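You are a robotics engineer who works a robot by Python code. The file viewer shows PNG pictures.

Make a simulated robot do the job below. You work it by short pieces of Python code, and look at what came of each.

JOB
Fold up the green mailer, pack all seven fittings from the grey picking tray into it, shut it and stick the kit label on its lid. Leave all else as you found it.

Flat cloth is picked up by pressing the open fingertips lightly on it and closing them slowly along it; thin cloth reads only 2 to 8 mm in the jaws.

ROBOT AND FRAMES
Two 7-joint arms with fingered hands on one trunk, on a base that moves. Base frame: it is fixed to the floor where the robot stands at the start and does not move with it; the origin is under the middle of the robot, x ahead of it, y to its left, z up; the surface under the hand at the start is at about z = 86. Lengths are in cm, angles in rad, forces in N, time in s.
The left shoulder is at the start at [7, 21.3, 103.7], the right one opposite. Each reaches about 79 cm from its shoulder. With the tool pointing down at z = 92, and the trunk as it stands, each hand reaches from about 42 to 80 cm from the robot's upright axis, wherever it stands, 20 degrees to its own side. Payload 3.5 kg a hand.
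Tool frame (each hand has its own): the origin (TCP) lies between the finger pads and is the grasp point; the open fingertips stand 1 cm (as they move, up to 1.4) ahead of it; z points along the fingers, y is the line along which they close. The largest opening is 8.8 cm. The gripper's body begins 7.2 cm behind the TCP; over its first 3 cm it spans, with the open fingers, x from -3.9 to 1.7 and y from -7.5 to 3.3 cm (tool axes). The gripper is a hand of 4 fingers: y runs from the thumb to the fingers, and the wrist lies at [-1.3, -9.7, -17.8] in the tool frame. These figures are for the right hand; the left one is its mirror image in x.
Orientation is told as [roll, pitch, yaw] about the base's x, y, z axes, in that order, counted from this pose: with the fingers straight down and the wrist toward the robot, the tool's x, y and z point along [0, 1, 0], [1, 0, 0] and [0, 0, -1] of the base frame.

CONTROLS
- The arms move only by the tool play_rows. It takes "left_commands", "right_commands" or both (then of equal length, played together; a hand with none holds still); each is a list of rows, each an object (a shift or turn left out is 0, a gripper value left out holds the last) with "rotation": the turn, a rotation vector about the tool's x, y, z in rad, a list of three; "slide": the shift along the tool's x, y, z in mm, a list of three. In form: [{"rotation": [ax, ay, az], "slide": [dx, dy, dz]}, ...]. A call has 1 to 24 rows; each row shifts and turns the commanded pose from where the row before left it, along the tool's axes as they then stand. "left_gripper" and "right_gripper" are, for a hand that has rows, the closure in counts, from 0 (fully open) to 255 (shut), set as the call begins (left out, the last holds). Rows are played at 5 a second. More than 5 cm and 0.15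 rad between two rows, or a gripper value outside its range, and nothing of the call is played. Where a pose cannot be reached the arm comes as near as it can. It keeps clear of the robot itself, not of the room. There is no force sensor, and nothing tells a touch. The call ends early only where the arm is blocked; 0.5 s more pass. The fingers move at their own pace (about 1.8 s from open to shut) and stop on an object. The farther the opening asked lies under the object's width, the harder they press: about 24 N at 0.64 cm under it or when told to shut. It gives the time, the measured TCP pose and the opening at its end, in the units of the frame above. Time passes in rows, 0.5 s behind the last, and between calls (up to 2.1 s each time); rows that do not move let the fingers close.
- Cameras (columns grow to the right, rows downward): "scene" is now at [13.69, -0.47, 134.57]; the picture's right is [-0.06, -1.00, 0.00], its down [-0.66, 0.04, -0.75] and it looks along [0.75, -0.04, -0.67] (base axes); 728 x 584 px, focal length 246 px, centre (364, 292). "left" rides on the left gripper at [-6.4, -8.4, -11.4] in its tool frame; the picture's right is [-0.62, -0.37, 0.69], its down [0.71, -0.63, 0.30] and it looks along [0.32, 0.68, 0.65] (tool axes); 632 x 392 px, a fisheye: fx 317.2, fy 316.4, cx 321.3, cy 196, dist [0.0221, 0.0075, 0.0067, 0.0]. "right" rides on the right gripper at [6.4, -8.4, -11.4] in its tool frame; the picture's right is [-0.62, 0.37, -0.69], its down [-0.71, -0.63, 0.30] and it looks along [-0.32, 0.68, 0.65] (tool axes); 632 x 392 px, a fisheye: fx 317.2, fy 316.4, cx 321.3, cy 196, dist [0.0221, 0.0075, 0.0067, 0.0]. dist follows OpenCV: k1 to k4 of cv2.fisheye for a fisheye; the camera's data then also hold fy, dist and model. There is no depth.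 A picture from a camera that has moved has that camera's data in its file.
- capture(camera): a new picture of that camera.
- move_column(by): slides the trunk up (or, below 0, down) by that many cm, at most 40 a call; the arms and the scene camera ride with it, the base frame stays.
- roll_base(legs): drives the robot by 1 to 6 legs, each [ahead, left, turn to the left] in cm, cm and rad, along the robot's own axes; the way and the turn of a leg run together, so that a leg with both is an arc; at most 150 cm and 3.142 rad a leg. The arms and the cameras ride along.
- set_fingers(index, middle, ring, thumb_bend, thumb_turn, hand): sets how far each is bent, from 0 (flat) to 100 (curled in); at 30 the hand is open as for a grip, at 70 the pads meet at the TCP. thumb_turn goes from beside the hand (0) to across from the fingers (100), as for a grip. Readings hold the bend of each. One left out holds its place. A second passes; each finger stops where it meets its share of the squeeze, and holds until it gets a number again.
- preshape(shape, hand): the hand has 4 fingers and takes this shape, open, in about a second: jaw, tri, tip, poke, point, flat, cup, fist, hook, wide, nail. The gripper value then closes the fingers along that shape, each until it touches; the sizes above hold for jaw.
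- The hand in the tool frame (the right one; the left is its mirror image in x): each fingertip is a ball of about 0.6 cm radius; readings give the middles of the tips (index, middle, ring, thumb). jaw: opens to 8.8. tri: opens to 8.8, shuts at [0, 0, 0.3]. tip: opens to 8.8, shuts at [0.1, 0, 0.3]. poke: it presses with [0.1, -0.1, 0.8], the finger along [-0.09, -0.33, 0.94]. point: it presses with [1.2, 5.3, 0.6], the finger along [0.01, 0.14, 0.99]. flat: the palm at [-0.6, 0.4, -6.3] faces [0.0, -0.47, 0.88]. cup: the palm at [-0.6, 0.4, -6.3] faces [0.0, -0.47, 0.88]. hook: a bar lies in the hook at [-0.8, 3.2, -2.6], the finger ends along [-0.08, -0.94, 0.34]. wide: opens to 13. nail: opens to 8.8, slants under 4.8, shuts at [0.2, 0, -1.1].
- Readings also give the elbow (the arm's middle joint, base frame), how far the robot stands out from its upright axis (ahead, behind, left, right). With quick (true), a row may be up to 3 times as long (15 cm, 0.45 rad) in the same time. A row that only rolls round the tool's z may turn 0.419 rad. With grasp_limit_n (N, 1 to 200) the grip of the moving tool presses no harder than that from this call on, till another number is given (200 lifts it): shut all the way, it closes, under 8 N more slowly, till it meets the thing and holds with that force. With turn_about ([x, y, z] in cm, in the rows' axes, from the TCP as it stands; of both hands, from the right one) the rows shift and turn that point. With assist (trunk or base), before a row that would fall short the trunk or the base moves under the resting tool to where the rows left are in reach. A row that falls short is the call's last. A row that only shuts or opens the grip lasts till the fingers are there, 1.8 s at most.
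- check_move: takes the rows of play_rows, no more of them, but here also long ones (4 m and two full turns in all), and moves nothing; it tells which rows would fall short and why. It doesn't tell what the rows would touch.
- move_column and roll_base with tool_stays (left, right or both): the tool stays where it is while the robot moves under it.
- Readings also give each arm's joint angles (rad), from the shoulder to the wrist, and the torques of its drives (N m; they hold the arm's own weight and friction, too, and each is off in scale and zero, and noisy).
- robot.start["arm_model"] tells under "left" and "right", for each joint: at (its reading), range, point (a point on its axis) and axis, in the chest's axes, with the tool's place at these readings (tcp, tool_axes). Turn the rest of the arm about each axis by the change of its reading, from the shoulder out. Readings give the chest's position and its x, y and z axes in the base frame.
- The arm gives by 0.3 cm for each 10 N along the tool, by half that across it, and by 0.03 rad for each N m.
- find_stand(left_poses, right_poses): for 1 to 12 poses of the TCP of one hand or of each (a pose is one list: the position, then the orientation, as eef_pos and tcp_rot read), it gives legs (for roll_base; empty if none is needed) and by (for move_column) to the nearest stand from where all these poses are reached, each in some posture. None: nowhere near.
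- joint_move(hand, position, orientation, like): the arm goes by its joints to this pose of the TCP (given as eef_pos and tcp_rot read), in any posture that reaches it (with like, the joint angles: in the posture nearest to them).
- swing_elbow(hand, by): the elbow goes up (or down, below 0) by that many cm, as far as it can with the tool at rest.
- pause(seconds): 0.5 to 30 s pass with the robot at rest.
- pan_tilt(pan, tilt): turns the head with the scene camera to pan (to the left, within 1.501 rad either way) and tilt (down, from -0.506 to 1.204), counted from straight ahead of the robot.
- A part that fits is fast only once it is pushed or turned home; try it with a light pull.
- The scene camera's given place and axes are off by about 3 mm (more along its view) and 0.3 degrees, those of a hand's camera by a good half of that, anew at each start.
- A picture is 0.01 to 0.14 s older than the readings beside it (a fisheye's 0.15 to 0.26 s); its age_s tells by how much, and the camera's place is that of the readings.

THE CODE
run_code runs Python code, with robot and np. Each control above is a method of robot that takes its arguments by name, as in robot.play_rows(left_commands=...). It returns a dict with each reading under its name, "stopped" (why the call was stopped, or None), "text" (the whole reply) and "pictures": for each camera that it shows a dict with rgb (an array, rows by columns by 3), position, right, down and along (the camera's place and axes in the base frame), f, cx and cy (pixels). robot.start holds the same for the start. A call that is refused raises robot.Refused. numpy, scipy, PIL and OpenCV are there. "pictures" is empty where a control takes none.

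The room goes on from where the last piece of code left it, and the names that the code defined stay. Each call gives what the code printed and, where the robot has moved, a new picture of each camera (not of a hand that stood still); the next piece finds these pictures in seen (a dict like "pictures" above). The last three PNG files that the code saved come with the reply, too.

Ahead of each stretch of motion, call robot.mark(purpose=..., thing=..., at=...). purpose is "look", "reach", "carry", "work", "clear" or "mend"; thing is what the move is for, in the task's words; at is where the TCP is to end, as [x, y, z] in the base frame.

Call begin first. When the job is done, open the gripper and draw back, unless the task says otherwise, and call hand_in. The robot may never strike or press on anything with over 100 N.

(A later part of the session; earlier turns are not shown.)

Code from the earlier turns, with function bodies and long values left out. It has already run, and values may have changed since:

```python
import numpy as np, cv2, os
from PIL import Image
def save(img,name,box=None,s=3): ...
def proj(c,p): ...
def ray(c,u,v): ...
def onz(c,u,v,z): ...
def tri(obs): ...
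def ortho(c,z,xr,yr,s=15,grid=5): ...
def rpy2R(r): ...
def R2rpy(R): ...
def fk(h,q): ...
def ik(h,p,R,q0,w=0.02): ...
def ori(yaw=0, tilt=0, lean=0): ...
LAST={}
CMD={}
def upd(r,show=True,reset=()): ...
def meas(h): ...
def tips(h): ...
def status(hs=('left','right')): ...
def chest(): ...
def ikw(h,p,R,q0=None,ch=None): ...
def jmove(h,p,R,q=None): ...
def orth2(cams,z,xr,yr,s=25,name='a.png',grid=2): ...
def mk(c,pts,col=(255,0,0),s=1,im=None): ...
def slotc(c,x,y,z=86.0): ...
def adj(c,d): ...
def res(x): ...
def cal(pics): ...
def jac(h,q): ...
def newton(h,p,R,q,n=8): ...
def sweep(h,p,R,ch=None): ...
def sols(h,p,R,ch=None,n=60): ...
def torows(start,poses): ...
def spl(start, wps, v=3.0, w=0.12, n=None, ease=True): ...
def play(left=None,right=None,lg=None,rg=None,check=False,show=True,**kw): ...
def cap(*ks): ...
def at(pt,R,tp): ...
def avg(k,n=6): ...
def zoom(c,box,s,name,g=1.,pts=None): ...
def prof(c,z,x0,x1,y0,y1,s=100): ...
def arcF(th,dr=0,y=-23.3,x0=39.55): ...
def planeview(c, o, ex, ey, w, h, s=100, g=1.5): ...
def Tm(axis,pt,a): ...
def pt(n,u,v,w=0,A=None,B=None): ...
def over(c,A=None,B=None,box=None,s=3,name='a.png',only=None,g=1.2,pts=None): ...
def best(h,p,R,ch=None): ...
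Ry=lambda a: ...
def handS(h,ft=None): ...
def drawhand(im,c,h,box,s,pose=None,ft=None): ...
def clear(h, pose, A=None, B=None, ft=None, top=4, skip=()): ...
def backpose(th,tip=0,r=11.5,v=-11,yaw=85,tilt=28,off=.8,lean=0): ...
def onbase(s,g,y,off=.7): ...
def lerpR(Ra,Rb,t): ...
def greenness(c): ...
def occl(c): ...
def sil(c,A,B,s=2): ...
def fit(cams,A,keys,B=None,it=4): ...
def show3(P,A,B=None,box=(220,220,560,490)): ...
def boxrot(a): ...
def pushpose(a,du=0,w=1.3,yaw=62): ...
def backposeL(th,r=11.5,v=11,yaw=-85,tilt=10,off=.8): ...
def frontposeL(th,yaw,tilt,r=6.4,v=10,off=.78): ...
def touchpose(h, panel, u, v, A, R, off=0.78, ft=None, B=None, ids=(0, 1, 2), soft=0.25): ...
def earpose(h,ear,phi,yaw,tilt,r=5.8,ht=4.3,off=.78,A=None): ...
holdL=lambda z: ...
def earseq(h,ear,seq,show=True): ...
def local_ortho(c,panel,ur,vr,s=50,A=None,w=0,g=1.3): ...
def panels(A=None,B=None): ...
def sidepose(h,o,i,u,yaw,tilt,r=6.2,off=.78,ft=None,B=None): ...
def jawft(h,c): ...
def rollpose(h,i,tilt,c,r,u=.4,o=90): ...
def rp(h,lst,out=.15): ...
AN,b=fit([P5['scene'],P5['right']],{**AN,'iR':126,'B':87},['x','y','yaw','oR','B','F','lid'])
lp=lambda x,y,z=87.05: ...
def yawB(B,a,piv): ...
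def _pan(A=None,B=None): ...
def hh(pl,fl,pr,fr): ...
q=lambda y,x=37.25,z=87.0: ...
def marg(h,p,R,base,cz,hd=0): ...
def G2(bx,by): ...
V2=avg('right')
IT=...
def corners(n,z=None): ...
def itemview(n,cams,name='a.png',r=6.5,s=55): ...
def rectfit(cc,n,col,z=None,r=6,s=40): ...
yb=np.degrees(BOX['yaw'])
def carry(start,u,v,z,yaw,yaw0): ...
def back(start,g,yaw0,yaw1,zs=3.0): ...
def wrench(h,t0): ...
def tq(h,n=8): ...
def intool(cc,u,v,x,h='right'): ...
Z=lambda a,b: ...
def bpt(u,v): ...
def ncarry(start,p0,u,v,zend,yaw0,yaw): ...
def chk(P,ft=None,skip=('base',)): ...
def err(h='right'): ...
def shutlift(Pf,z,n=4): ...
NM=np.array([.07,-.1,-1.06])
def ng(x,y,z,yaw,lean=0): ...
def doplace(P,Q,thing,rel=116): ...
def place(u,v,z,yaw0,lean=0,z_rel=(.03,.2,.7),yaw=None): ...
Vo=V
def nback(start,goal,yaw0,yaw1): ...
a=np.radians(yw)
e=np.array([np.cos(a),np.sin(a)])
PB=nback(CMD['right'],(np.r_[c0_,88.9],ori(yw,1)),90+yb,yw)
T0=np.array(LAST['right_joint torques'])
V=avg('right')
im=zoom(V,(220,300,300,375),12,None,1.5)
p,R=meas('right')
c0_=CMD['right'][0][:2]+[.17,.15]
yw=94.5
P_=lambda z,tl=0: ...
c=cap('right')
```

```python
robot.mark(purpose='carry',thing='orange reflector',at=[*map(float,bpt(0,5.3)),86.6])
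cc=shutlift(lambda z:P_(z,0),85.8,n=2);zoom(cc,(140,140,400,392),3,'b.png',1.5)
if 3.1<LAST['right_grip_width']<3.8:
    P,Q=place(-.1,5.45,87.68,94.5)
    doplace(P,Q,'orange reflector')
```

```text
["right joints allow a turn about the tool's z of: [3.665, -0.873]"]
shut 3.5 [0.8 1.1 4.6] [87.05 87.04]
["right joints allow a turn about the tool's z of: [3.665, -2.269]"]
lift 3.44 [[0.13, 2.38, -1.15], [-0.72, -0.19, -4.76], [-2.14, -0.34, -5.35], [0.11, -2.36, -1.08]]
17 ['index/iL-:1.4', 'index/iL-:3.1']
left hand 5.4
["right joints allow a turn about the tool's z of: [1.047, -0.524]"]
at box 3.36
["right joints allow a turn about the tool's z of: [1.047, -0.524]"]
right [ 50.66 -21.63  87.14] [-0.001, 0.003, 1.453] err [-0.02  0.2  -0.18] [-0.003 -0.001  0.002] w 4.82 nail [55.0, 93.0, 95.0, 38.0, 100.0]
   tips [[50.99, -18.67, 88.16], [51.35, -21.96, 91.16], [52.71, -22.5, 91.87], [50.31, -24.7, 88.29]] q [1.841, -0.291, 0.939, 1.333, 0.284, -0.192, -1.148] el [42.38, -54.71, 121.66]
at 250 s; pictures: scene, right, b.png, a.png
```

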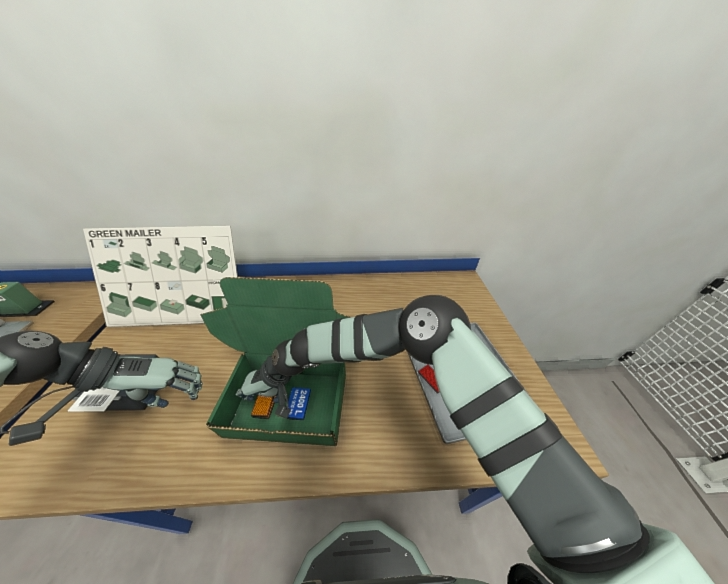

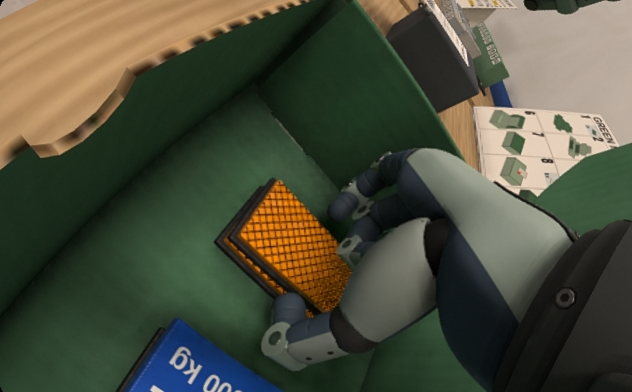

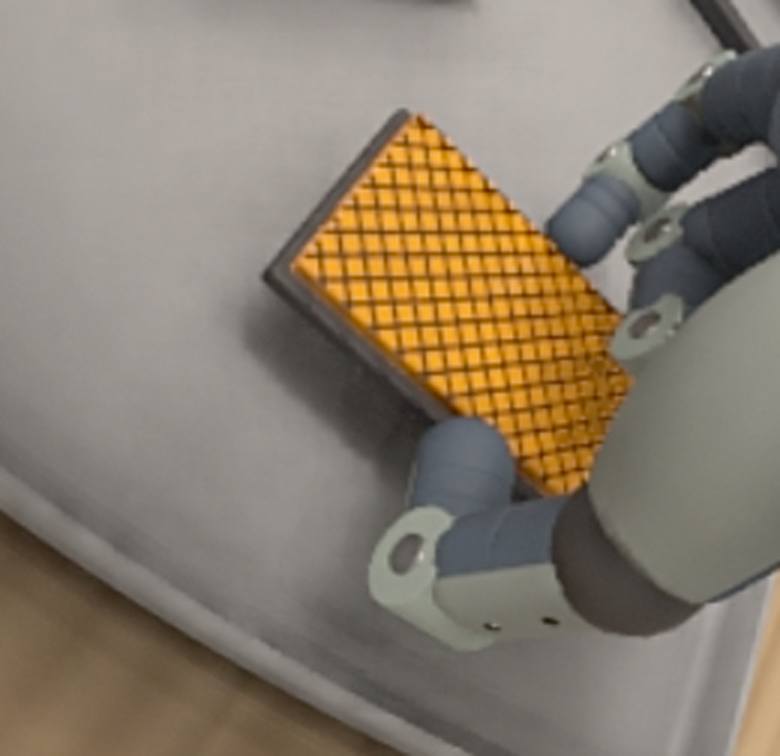

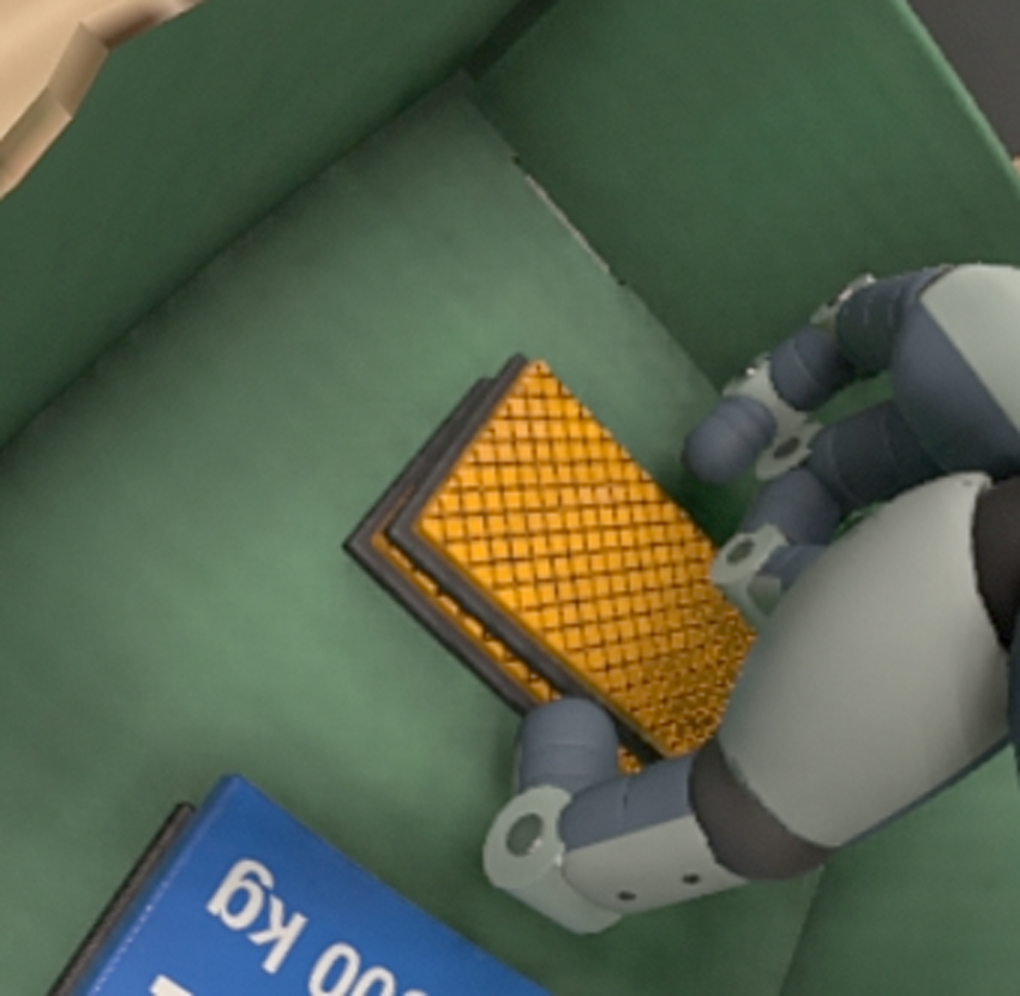

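```python
IT['sc']['h']=1.25
print(rectfit(V,'sc','w'),rectfit(Vo,'sc','w'),rectfit(V2,'sc','w'))
yw=56.6;a=np.radians(yw);e=np.array([np.cos(a),np.sin(a)]);c0_=np.array(IT['sc']['c'])+e*.3
PB=nback(CMD['right'],(np.r_[c0_,89.6],ori(yw)),90+yb,yw);chk(PB[2:],ft=[[0,4.8,.2],[-.7,-.3,-4],[-2.1,-.7,-4.6],[0,-5.1,.2]])
robot.mark(purpose='reach',thing='screw box',at=[*map(float,c0_),87.2])
play(right=PB[:4],show=False) if False else None
```

```text
[ 54.23 -73.26   6.98   4.48  56.68] [ 55.19 -71.73   4.36   3.43 -33.16] [ 53.97 -73.17   6.92   4.44  56.67]
14 ['thumb_tip/oR-:2.2', 'index_tip/oR-:2.3']
at 250 s; pictures: none, as the robot has not moved
```

```python
IT['sc'].update(c=(54.1,-73.22));c0_=np.array(IT['sc']['c'])+e*.3
PB=nback(CMD['right'],(np.r_[c0_,89.4],ori(yw)),90+yb,yw)
play(right=PB,rg=12);print(LAST['right_fingertips']);T0=np.array(LAST['right_joint torques'])
V=avg('right');itemview('sc',[V]);zoom(V,(140,100,440,392),3,'c.png',1.2)
```

```text
["right joints allow a turn about the tool's z of: [5.061, -2.618]"]
right [ 53.96 -72.76  89.32] [-0.005, 0.002, 0.985] err [-0.31  0.21 -0.08] [-0.004 -0.003 -0.003] w 8.02 nail [31.0, 93.0, 95.0, 35.0, 98.0]
   tips [[56.69, -68.79, 89.08], [54.41, -73.36, 93.34], [55.37, -74.46, 94.06], [51.3, -76.82, 89.08]] q [2.316, 1.14, 0.449, 1.908, 0.442, -0.312, -1.772] el [26.83, -91.72, 122.92]
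[[-0.08, 4.82, 0.23], [-0.73, -0.26, -4.02], [-2.14, -0.64, -4.73], [-0.03, -4.85, 0.25]]
at 255 s; pictures: scene, right, a.png, c.png
```

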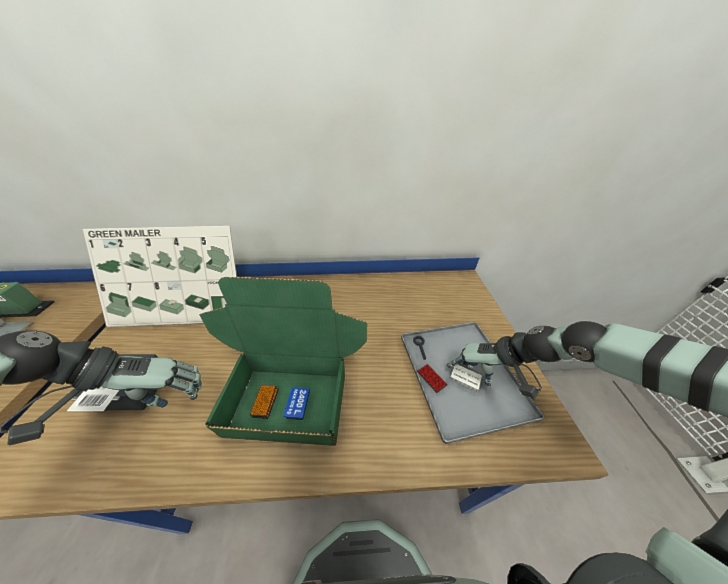

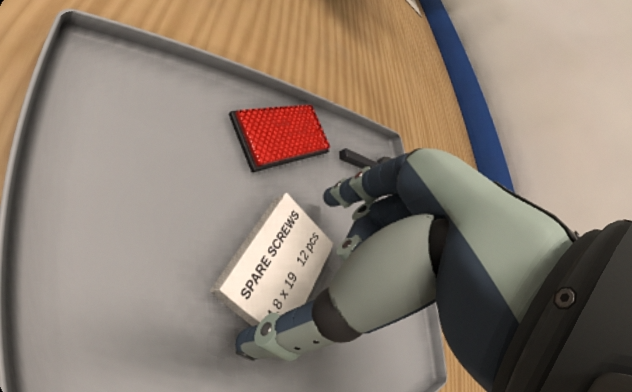

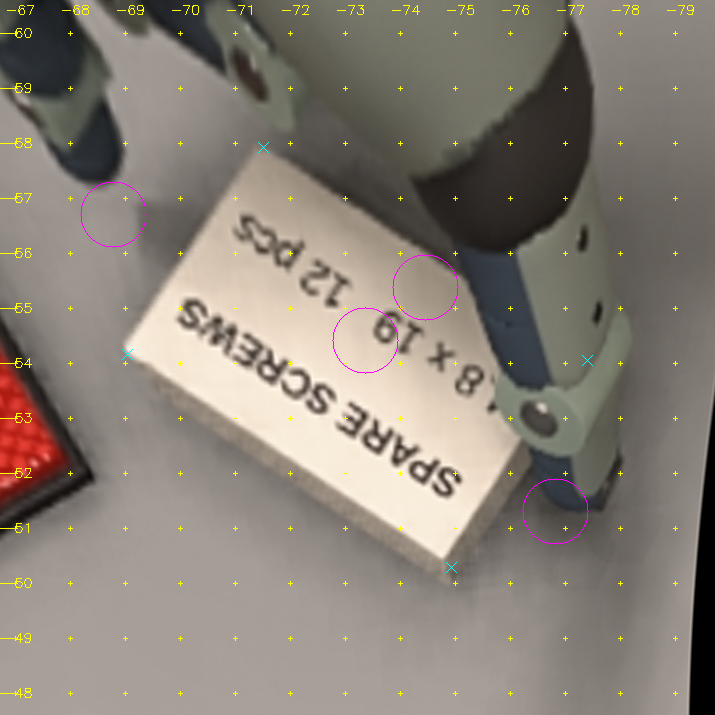

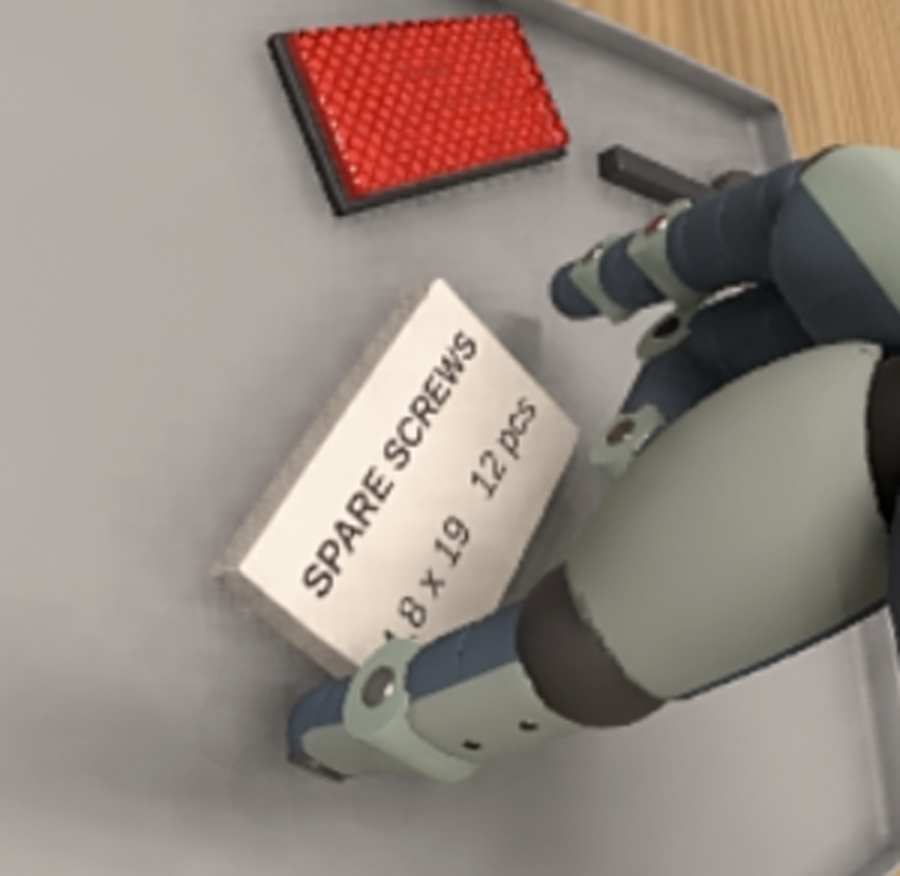

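```python
c0_=CMD['right'][0][:2]+[.29,-.19]
P_=lambda z:(np.r_[c0_,z],ori(yw))
play(right=[P_(88.4),P_(87.6),P_(87.25)],show=False);print(wrench('right',T0).round(1),err().round(2))
play(right=[P_(87.25)]*3,rg=255,grasp_limit_n=10);print(LAST['right_fingertips'])
robot.mark(purpose='carry',thing='screw box',at=[*map(float,bpt(0,-2.6)),88.2])
play(right=[P_(87.9),P_(88.8),P_(89.8)]);cc=cap('right');cc=cap('right')['right'];print(LAST['right_fingertips'],LAST['right_grip_width']);zoom(cc,(140,100,440,392),3,'c.png',1.2)
```

```text
["right joints allow a turn about the tool's z of: [5.236, -2.618]"]
[-3.3 -1.7  4.2] [-0.17  0.24  0.02]
["right joints allow a turn about the tool's z of: [5.236, -2.618]"]
right [ 54.38 -72.9   87.26] [-0.003, 0.0, 0.982] err [-0.18  0.26  0.01] [-0.002 -0.002 -0.006] w 6.72 nail [38.0, 96.0, 97.0, 38.0, 100.0]
   tips [[56.74, -69.44, 87.01], [54.78, -73.48, 91.57], [55.82, -74.48, 92.19], [52.29, -75.87, 87.31]] q [2.234, 1.119, 0.447, 1.869, 0.374, -0.302, -1.789] el [28.14, -91.33, 122.46]
[[-0.04, 4.19, 0.25], [-0.67, -0.26, -4.31], [-2.09, -0.52, -4.92], [0.09, -3.63, -0.05]]
["right joints allow a turn about the tool's z of: [5.061, -2.618]"]
right [ 54.35 -73.    89.72] [-0.004, 0.001, 0.985] err [-0.21  0.16 -0.08] [-0.003 -0.003 -0.003] w 6.73 nail [38.0, 100.0, 100.0, 39.0, 100.0]
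   tips [[56.71, -69.45, 89.55], [54.78, -73.63, 94.64], [55.87, -74.53, 95.26], [52.3, -75.85, 89.83]] q [2.33, 1.131, 0.44, 1.897, 0.442, -0.328, -1.766] el [27.35, -91.3, 122.95]
[[0.0, 4.26, 0.17], [-0.73, -0.29, -4.92], [-2.13, -0.44, -5.53], [0.13, -3.51, -0.11]] 6.73
at 258 s; pictures: scene, right, c.png
```

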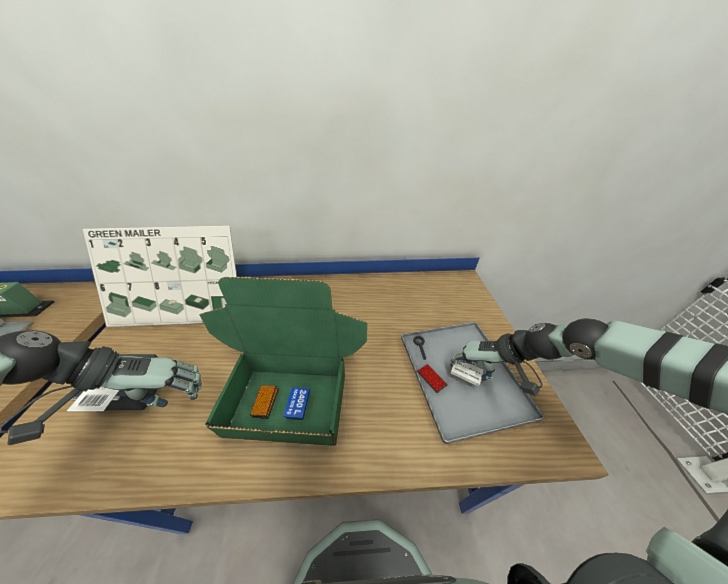

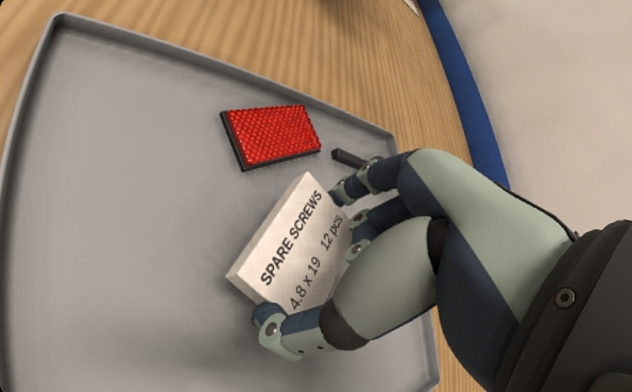

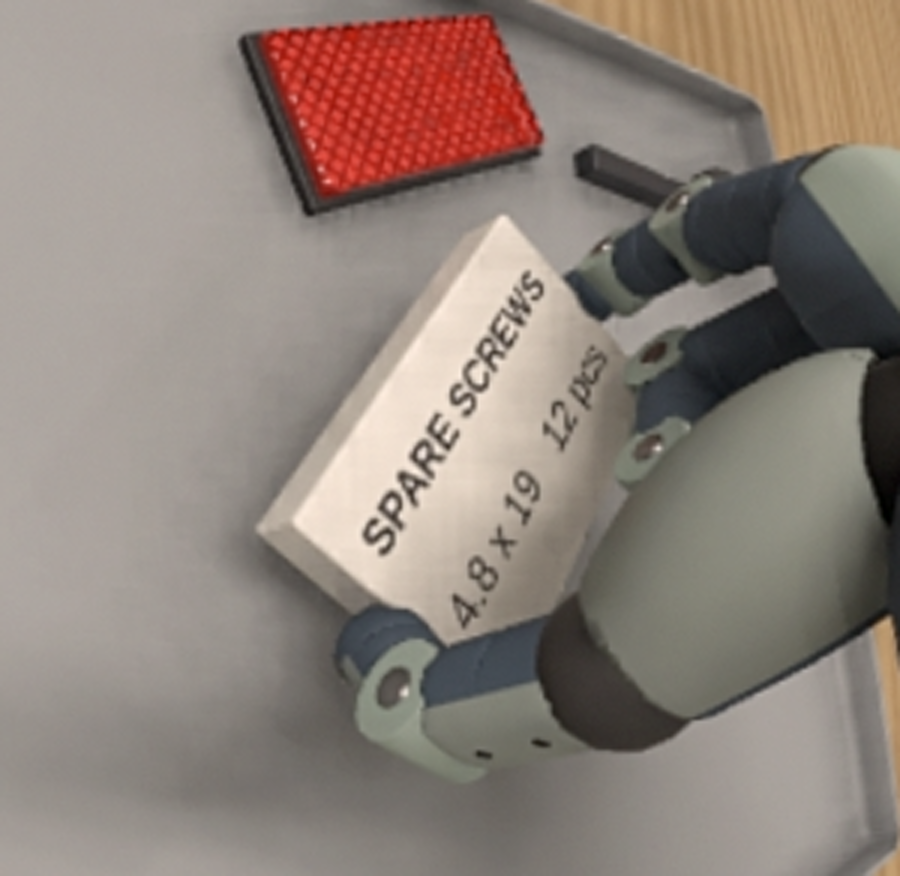

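```python
IT['B']['h']=1.0;print(rectfit(avg('left'),'B','b'),bpt(0,-2.8))
P,Q=place(.1,-2.8,89.36,56.6,z_rel=(.02,.15,.7))
doplace(P,Q,'screw box',rel=20)
print(rectfit(V,'r1','r',86.95));orth2([V,V2],87.75,(48,71),(-69,-57),s=40,name='b.png',grid=1)
```

```text
[ 49.94 -30.21   7.54   5.17  -7.12] [ 49.71084332 -30.11887236]
13 ['thumb_tip/iR-:2.8', 'thumb_tip/oR-:3.0']
left hand 12.0
["right joints allow a turn about the tool's z of: [1.222, -1.222]"]
at box 6.78
["right joints allow a turn about the tool's z of: [1.222, -1.222]"]
right [ 49.76 -29.88  88.84] [0.003, 0.006, 1.45] err [-0.13  0.16 -0.16] [-0.006  0.004 -0.001] w 7.76 nail [33.0, 93.0, 95.0, 34.0, 98.0]
   tips [[50.32, -25.32, 88.62], [50.41, -30.29, 92.76], [51.77, -30.72, 93.54], [49.23, -34.48, 88.75]] q [1.955, -0.035, 0.92, 1.681, 0.251, -0.106, -1.185] el [43.29, -62.18, 124.92]
[ 54.77 -64.16   7.31   3.69  30.65]
at 266 s; pictures: scene, right, a.png, b.png
```

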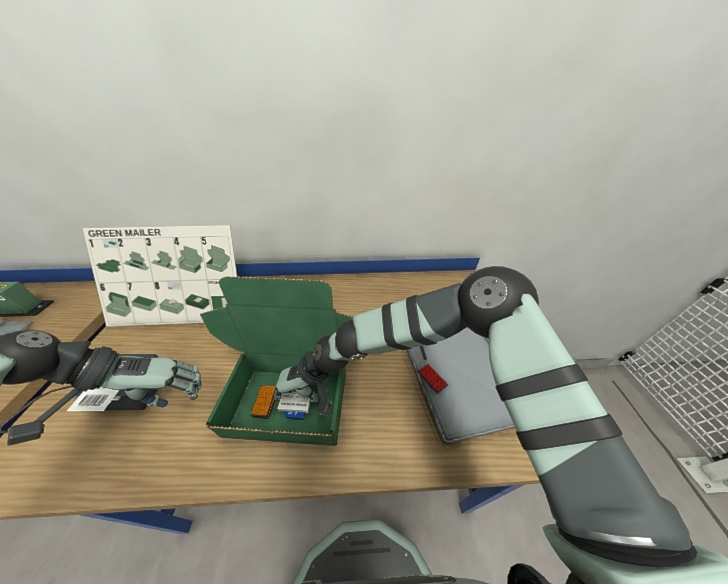

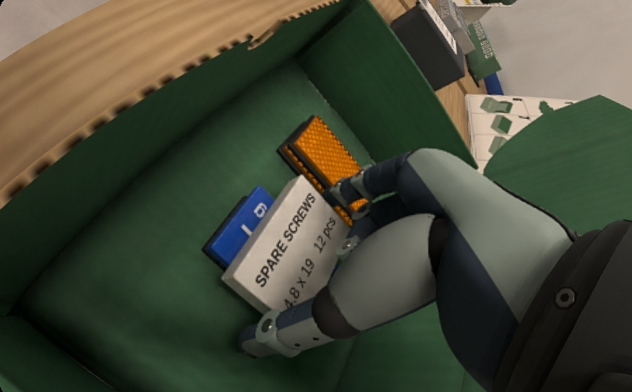

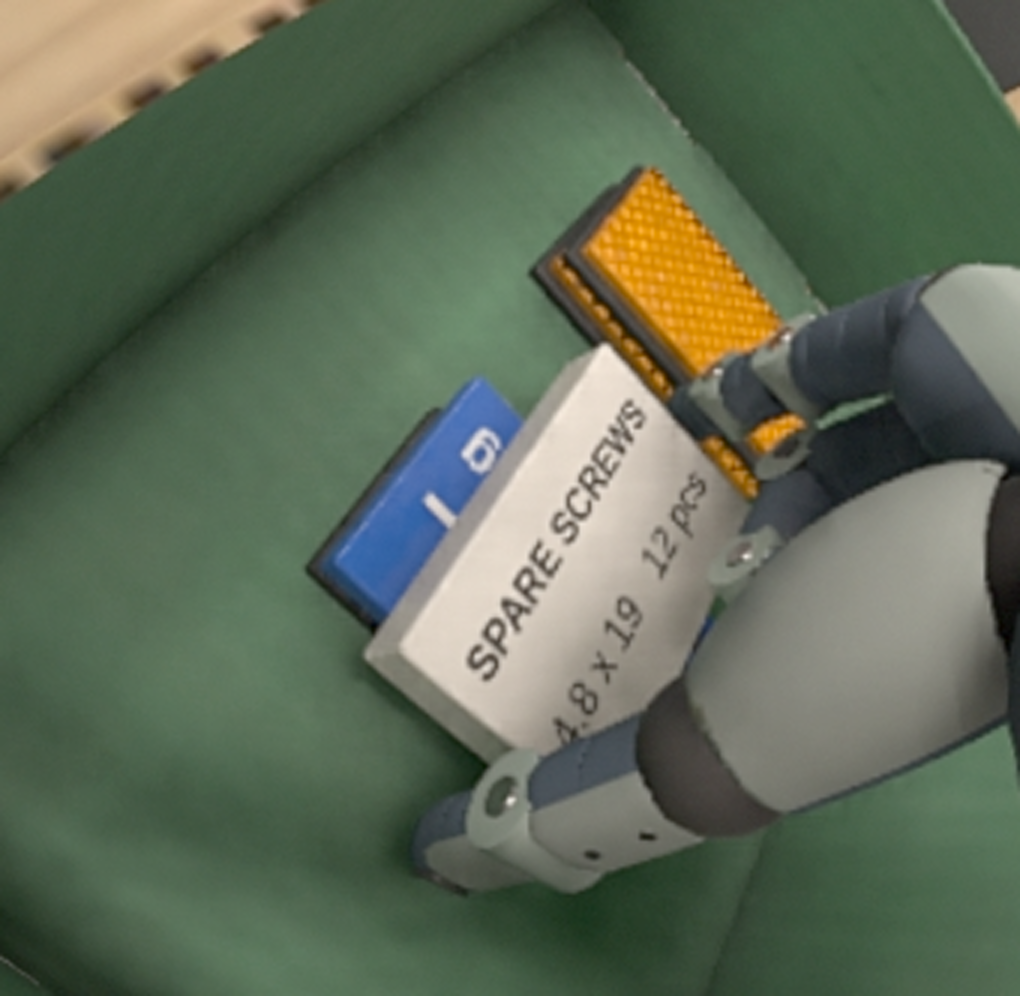

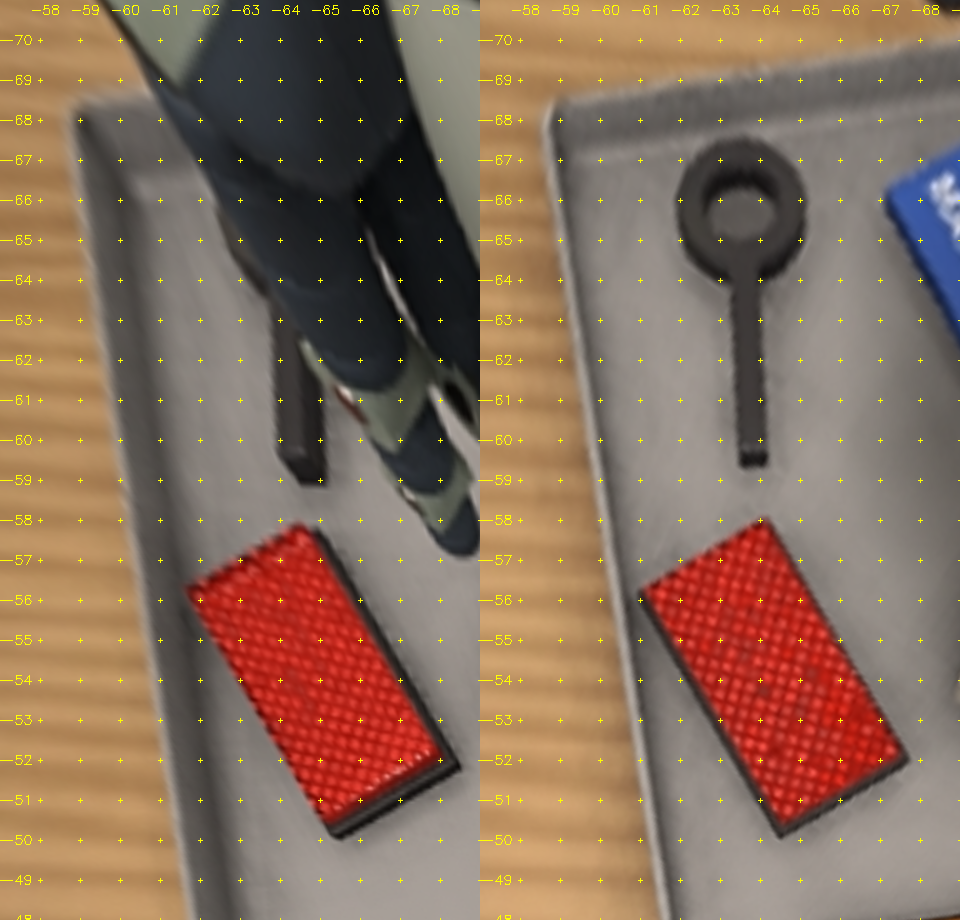

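```python
IT['r1'].update(c=(54.62,-64.25),h=.6);yw=120.6;a=np.radians(yw);e=np.array([np.cos(a),np.sin(a)])
c0_=np.array(IT['r1']['c'])-e*2.13
PB=nback(CMD['right'],(np.r_[c0_,88.9],ori(yw,-1)),90+yb,yw);chk(PB[1:],ft=[[0,4.8,.2],[-.7,-.3,-4],[-2.1,-.7,-4.6],[0,-5.1,.2]])
robot.mark(purpose='reach',thing='red reflector',at=[*map(float,c0_),87.])
play(right=PB,rg=5);print(LAST['right_fingertips']);T0=np.array(LAST['right_joint torques'])
V=avg('right');print(rectfit(V,'r1','r',86.93));itemview('r1',[V]);orth2([V],87.75,(48,60),(-68,-56),s=55,name='b.png',grid=1)
im=zoom(V,(290,150,380,230),10,None,1.5);p,R=meas('right');ctr=tips('right')[0];d=ctr-V['position'];d/=np.linalg.norm(d);a1=np.cross(d,[0,0,1]);a1/=np.linalg.norm(a1);a2=np.cross(d,a1)
for t in np.linspace(0,6.28,40):
    u,v=proj(V,ctr+.58*(a1*np.cos(t)+a2*np.sin(t)));cv2.circle(im,(int((u+.5-290)*10),int((v+.5-150)*10)),2,(255,0,0),-1)
Image.fromarray(im).save('c.png')
```

```text
12 ['thumb_tip/oR-:1.8', 'thumb_tip/iR-:1.9']
["right joints allow a turn about the tool's z of: [6.109, -1.571]"]
right [ 55.46 -66.    88.88] [0.003, 0.016, 2.104] err [-0.24  0.08 -0.02] [-0.     0.003 -0.001] w 8.28 nail [33.0, 93.0, 95.0, 31.0, 97.0]
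   tips [[53.17, -62.13, 88.55], [56.2, -65.9, 92.8], [57.54, -65.4, 93.58], [58.01, -70.25, 88.72]] q [2.096, 0.51, 0.353, 1.499, 0.157, -1.04, -2.363] el [39.45, -78.64, 126.56]
[[0.0, 4.5, 0.26], [-0.68, -0.35, -3.92], [-2.08, -0.62, -4.7], [-0.04, -4.95, 0.24]]
[ 54.59 -64.25   6.89   3.75  30.34]
at 269 s; pictures: scene, right, a.png, b.png, c.png
```

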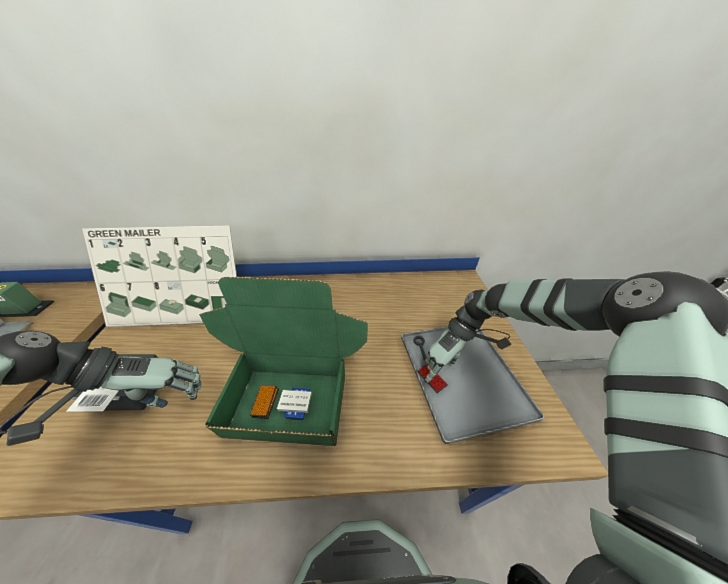

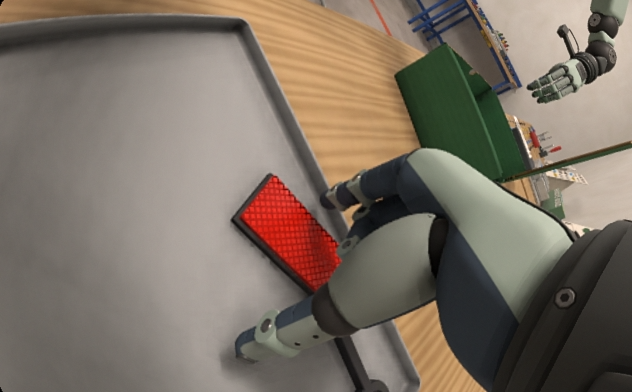

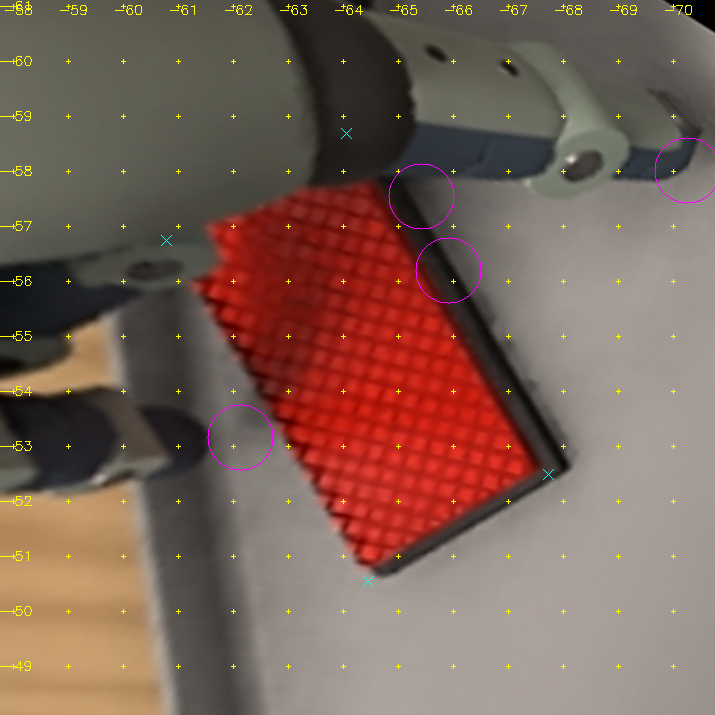

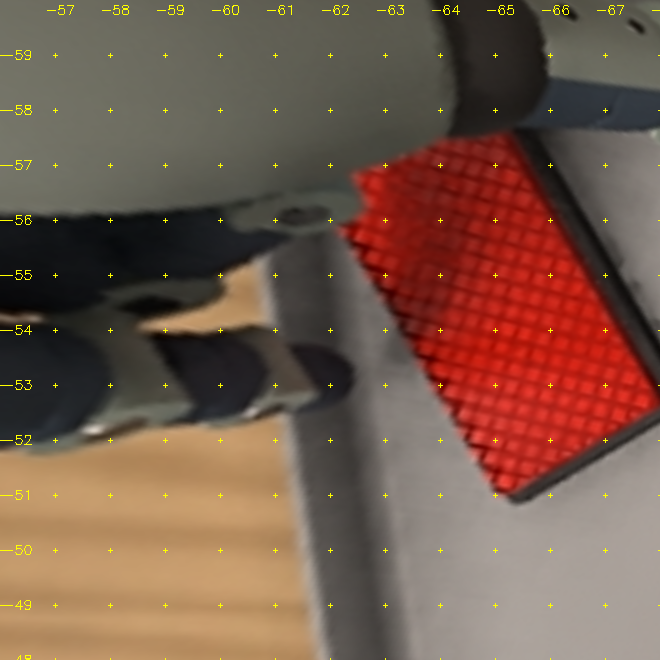

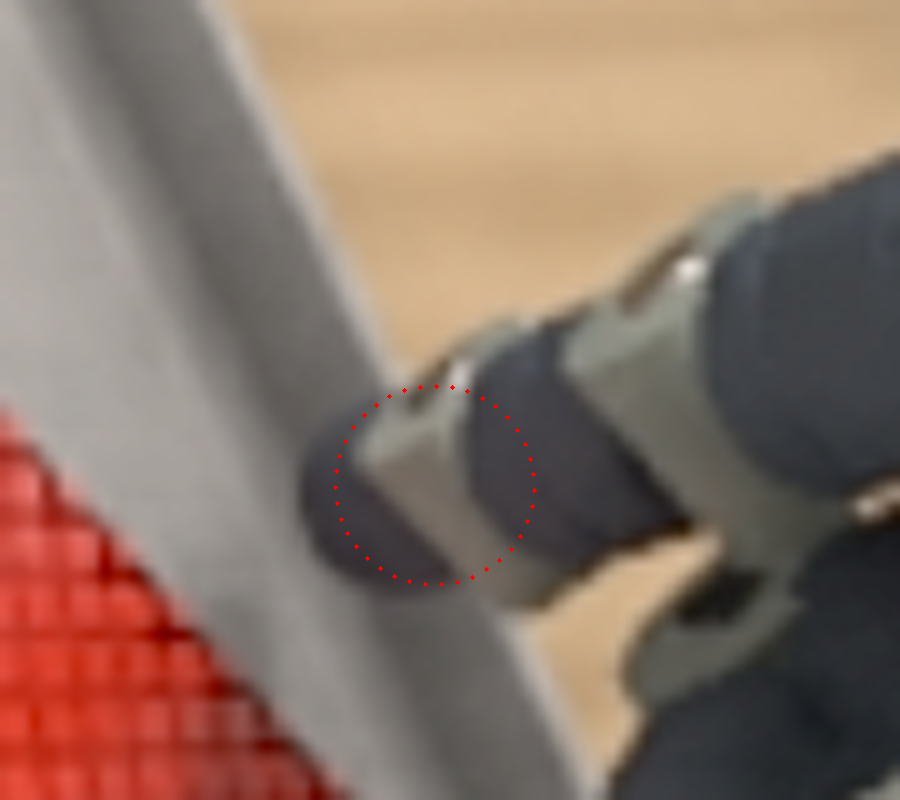

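```python
f=np.array([e[1],-e[0]]);c0_=CMD['right'][0][:2]+e*.1+f*.2
P_=lambda z,tl=0,d=0:(np.r_[c0_+f*d,z],ori(yw,tl))
play(right=[P_(88.2,-1),P_(87.5,-1),P_(87.15,-1)],show=False);print(wrench('right',T0).round(1),err().round(2))
if wrench('right',T0)[2]<7 and err()[2]<.45:
    play(right=[P_(87.1,-1),P_(86.8,-1,.08),P_(86.35,-1,.16),P_(85.9,-.5,.24),P_(85.75,0,.24)],rg=116);print(LAST['right_fingertips'],wrench('right',T0).round(1))
c=cap('right');itemview('r1',[c['right']]);zoom(c['right'],(140,140,400,392),3,'b.png',1.5)
```

```text
["right joints allow a turn about the tool's z of: [6.109, -1.571]"]
[-0.1 -0.6  3.9] [-0.12  0.06  0.  ]
["right joints allow a turn about the tool's z of: [6.109, -1.571]"]
right [ 55.68 -65.55  86.43] [-0.001, -0.009, 2.106] err [-0.35  0.22  0.68] [0.008 0.004 0.001] w 4.73 nail [58.0, 93.0, 95.0, 38.0, 100.0]
   tips [[54.12, -63.28, 87.79], [56.46, -65.54, 90.35], [57.8, -65.06, 91.07], [57.26, -68.14, 87.47]] q [1.997, 0.499, 0.372, 1.421, 0.115, -1.054, -2.365] el [40.83, -78.64, 124.18]
[[0.18, 2.76, -1.34], [-0.68, -0.35, -3.92], [-2.08, -0.62, -4.64], [-0.04, -3.02, -1.07]] [-4.7 -0.9 18.6]
at 272 s; pictures: scene, right, a.png, b.png
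```

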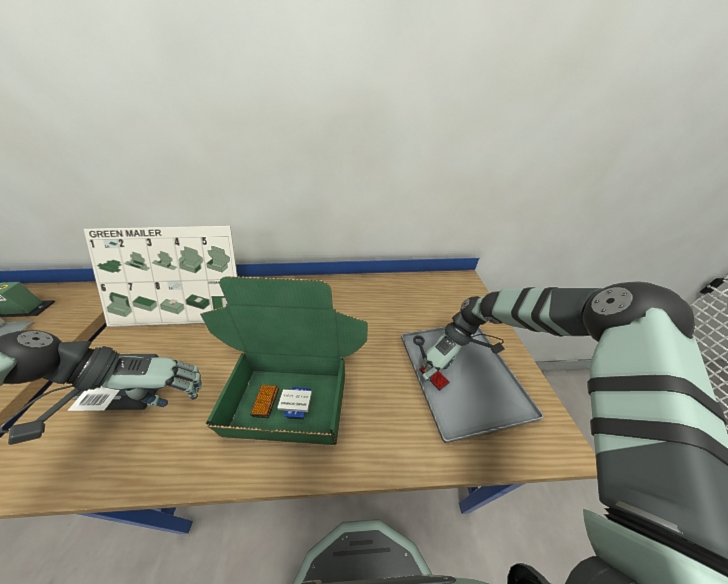

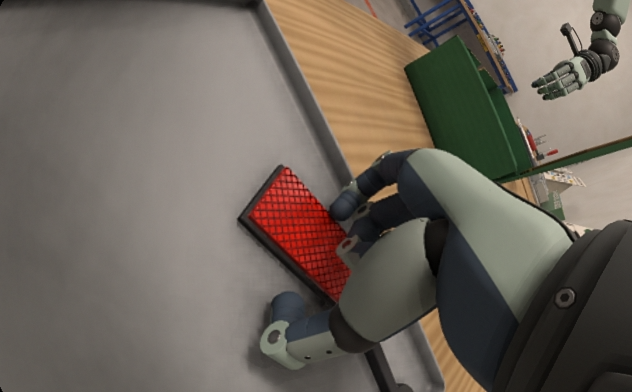

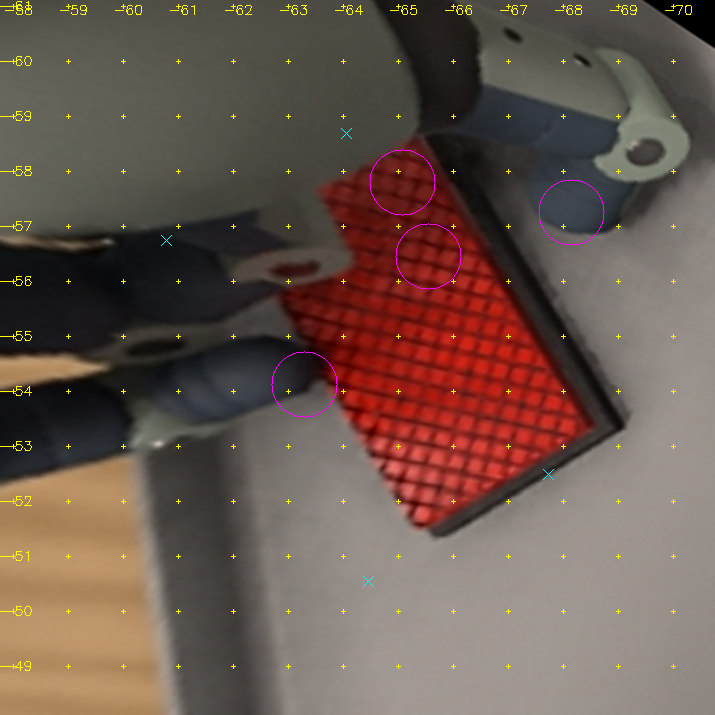

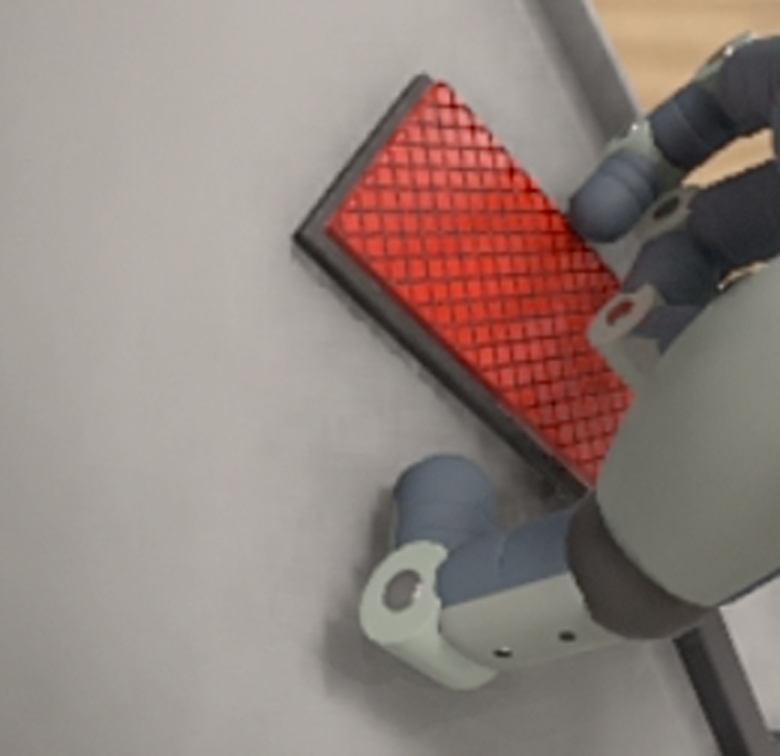

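```python
c0_=c0_+f*.26
P_=lambda z,d=1.12:(np.r_[c0_+e*d,z],ori(yw,0))
robot.mark(purpose='mend',thing='red reflector',at=[float(t) for t in P_(85.8)[0]])
play(right=[P_(86.7,.1),P_(86.95,.7),P_(86.7,1.12),P_(86.1),P_(85.85,1.05),P_(85.75,.7)]);print(LAST['right_fingertips'],wrench('right',T0).round(1))
c=cap('right');itemview('r1',[c['right']]);zoom(c['right'],(140,140,400,392),3,'b.png',1.5)
```

```text
["right joints allow a turn about the tool's z of: [6.109, -1.571]"]
right [ 55.47 -64.84  85.92] [-0.001, 0.005, 2.102] err [-0.22  0.32  0.17] [-0.004 -0.003 -0.003] w 4.7 nail [55.0, 93.0, 95.0, 38.0, 100.0]
   tips [[53.94, -62.32, 86.96], [56.22, -64.78, 89.84], [57.56, -64.3, 90.57], [56.91, -67.41, 87.0]] q [1.99, 0.51, 0.415, 1.452, 0.19, -1.005, -2.4] el [40.68, -78.93, 124.32]
[[0.04, 2.94, -1.05], [-0.68, -0.35, -3.92], [-2.08, -0.62, -4.64], [0.06, -2.95, -1.07]] [-2.2  0.4  7.7]
at 274 s; pictures: scene, right, a.png, b.png
```

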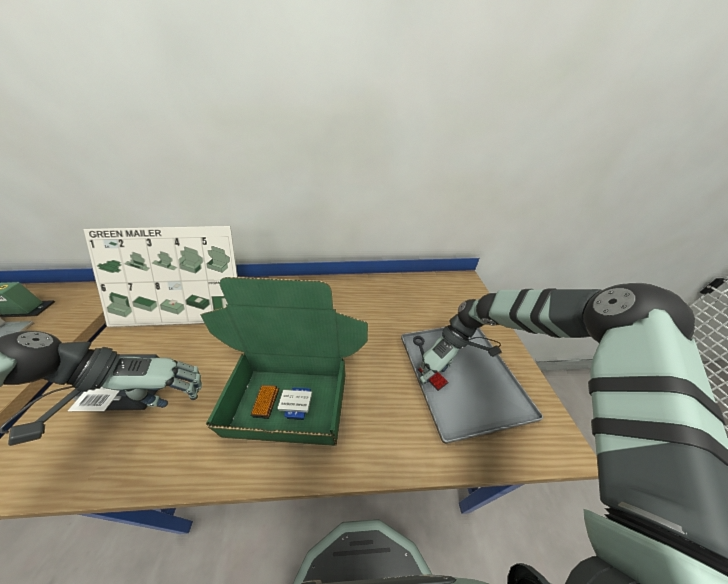

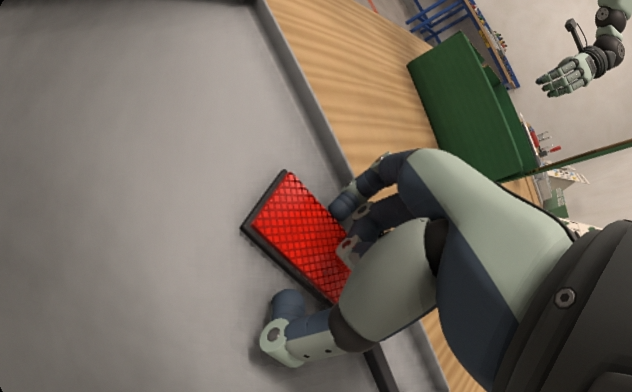

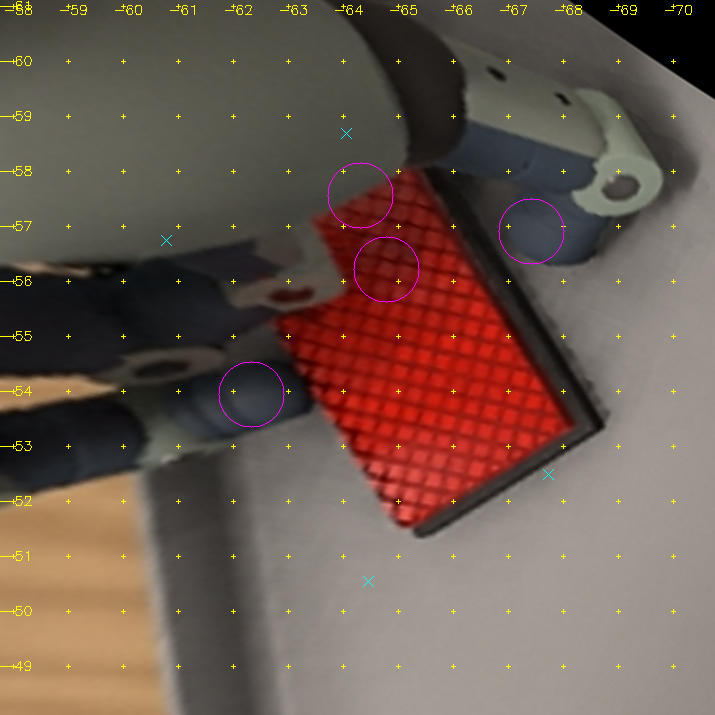

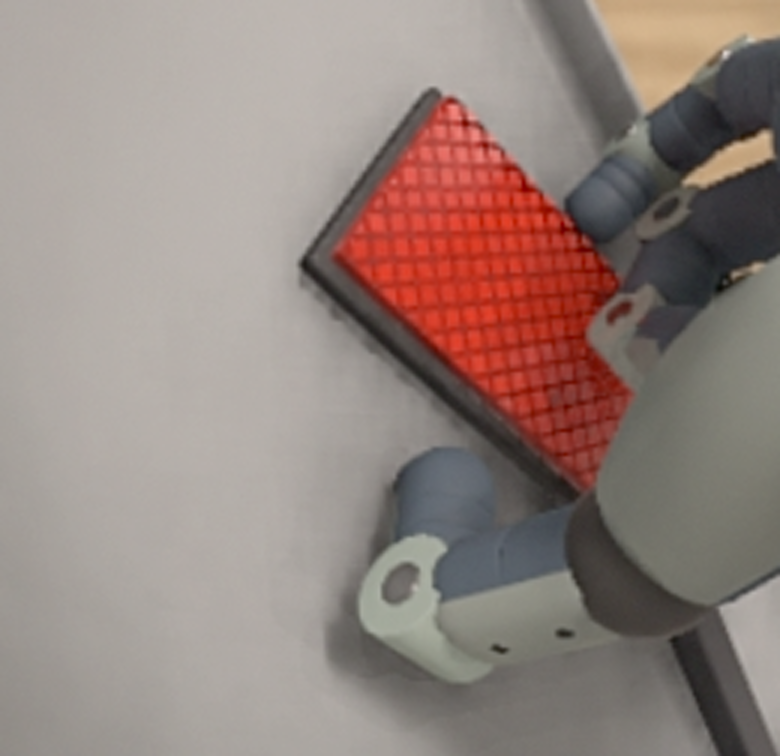

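```python
robot.mark(purpose='carry',thing='red reflector',at=[*map(float,bpt(0,5.3)),87.3])
cc=shutlift(lambda z:P_(z,.7),85.78);zoom(cc,(140,140,400,392),3,'b.png',1.5)
if 3.1<LAST['right_grip_width']<3.8:
    P,Q=place(-.1,5.5,88.35,120.6)
    doplace(P,Q,'red reflector')
```

```text
["right joints allow a turn about the tool's z of: [6.109, -1.571]"]
shut 3.7 [0.3 2.  3.2] [86.98 87.09]
["right joints allow a turn about the tool's z of: [6.109, -1.571]"]
lift 3.42 [[0.12, 2.33, -1.02], [-0.72, -0.21, -4.8], [-2.09, -0.48, -5.28], [0.12, -2.33, -1.23]]
13 ['index/iL-:1.5', 'index/iL-:3.5']
left hand 5.3
["right joints allow a turn about the tool's z of: [1.047, -0.524]"]
at box 3.62
["right joints allow a turn about the tool's z of: [1.047, -0.524]"]
right [ 50.57 -21.7   87.85] [-0.005, 0.0, 1.446] err [-0.12  0.08 -0.14] [-0.001 -0.005 -0.005] w 4.76 nail [57.0, 99.0, 100.0, 38.0, 100.0]
   tips [[50.94, -18.85, 88.94], [51.2, -21.95, 92.59], [52.56, -22.43, 93.14], [50.17, -24.76, 88.93]] q [1.857, -0.286, 0.951, 1.342, 0.293, -0.192, -1.14] el [42.62, -54.56, 121.96]
at 282 s; pictures: scene, right, b.png, a.png
```

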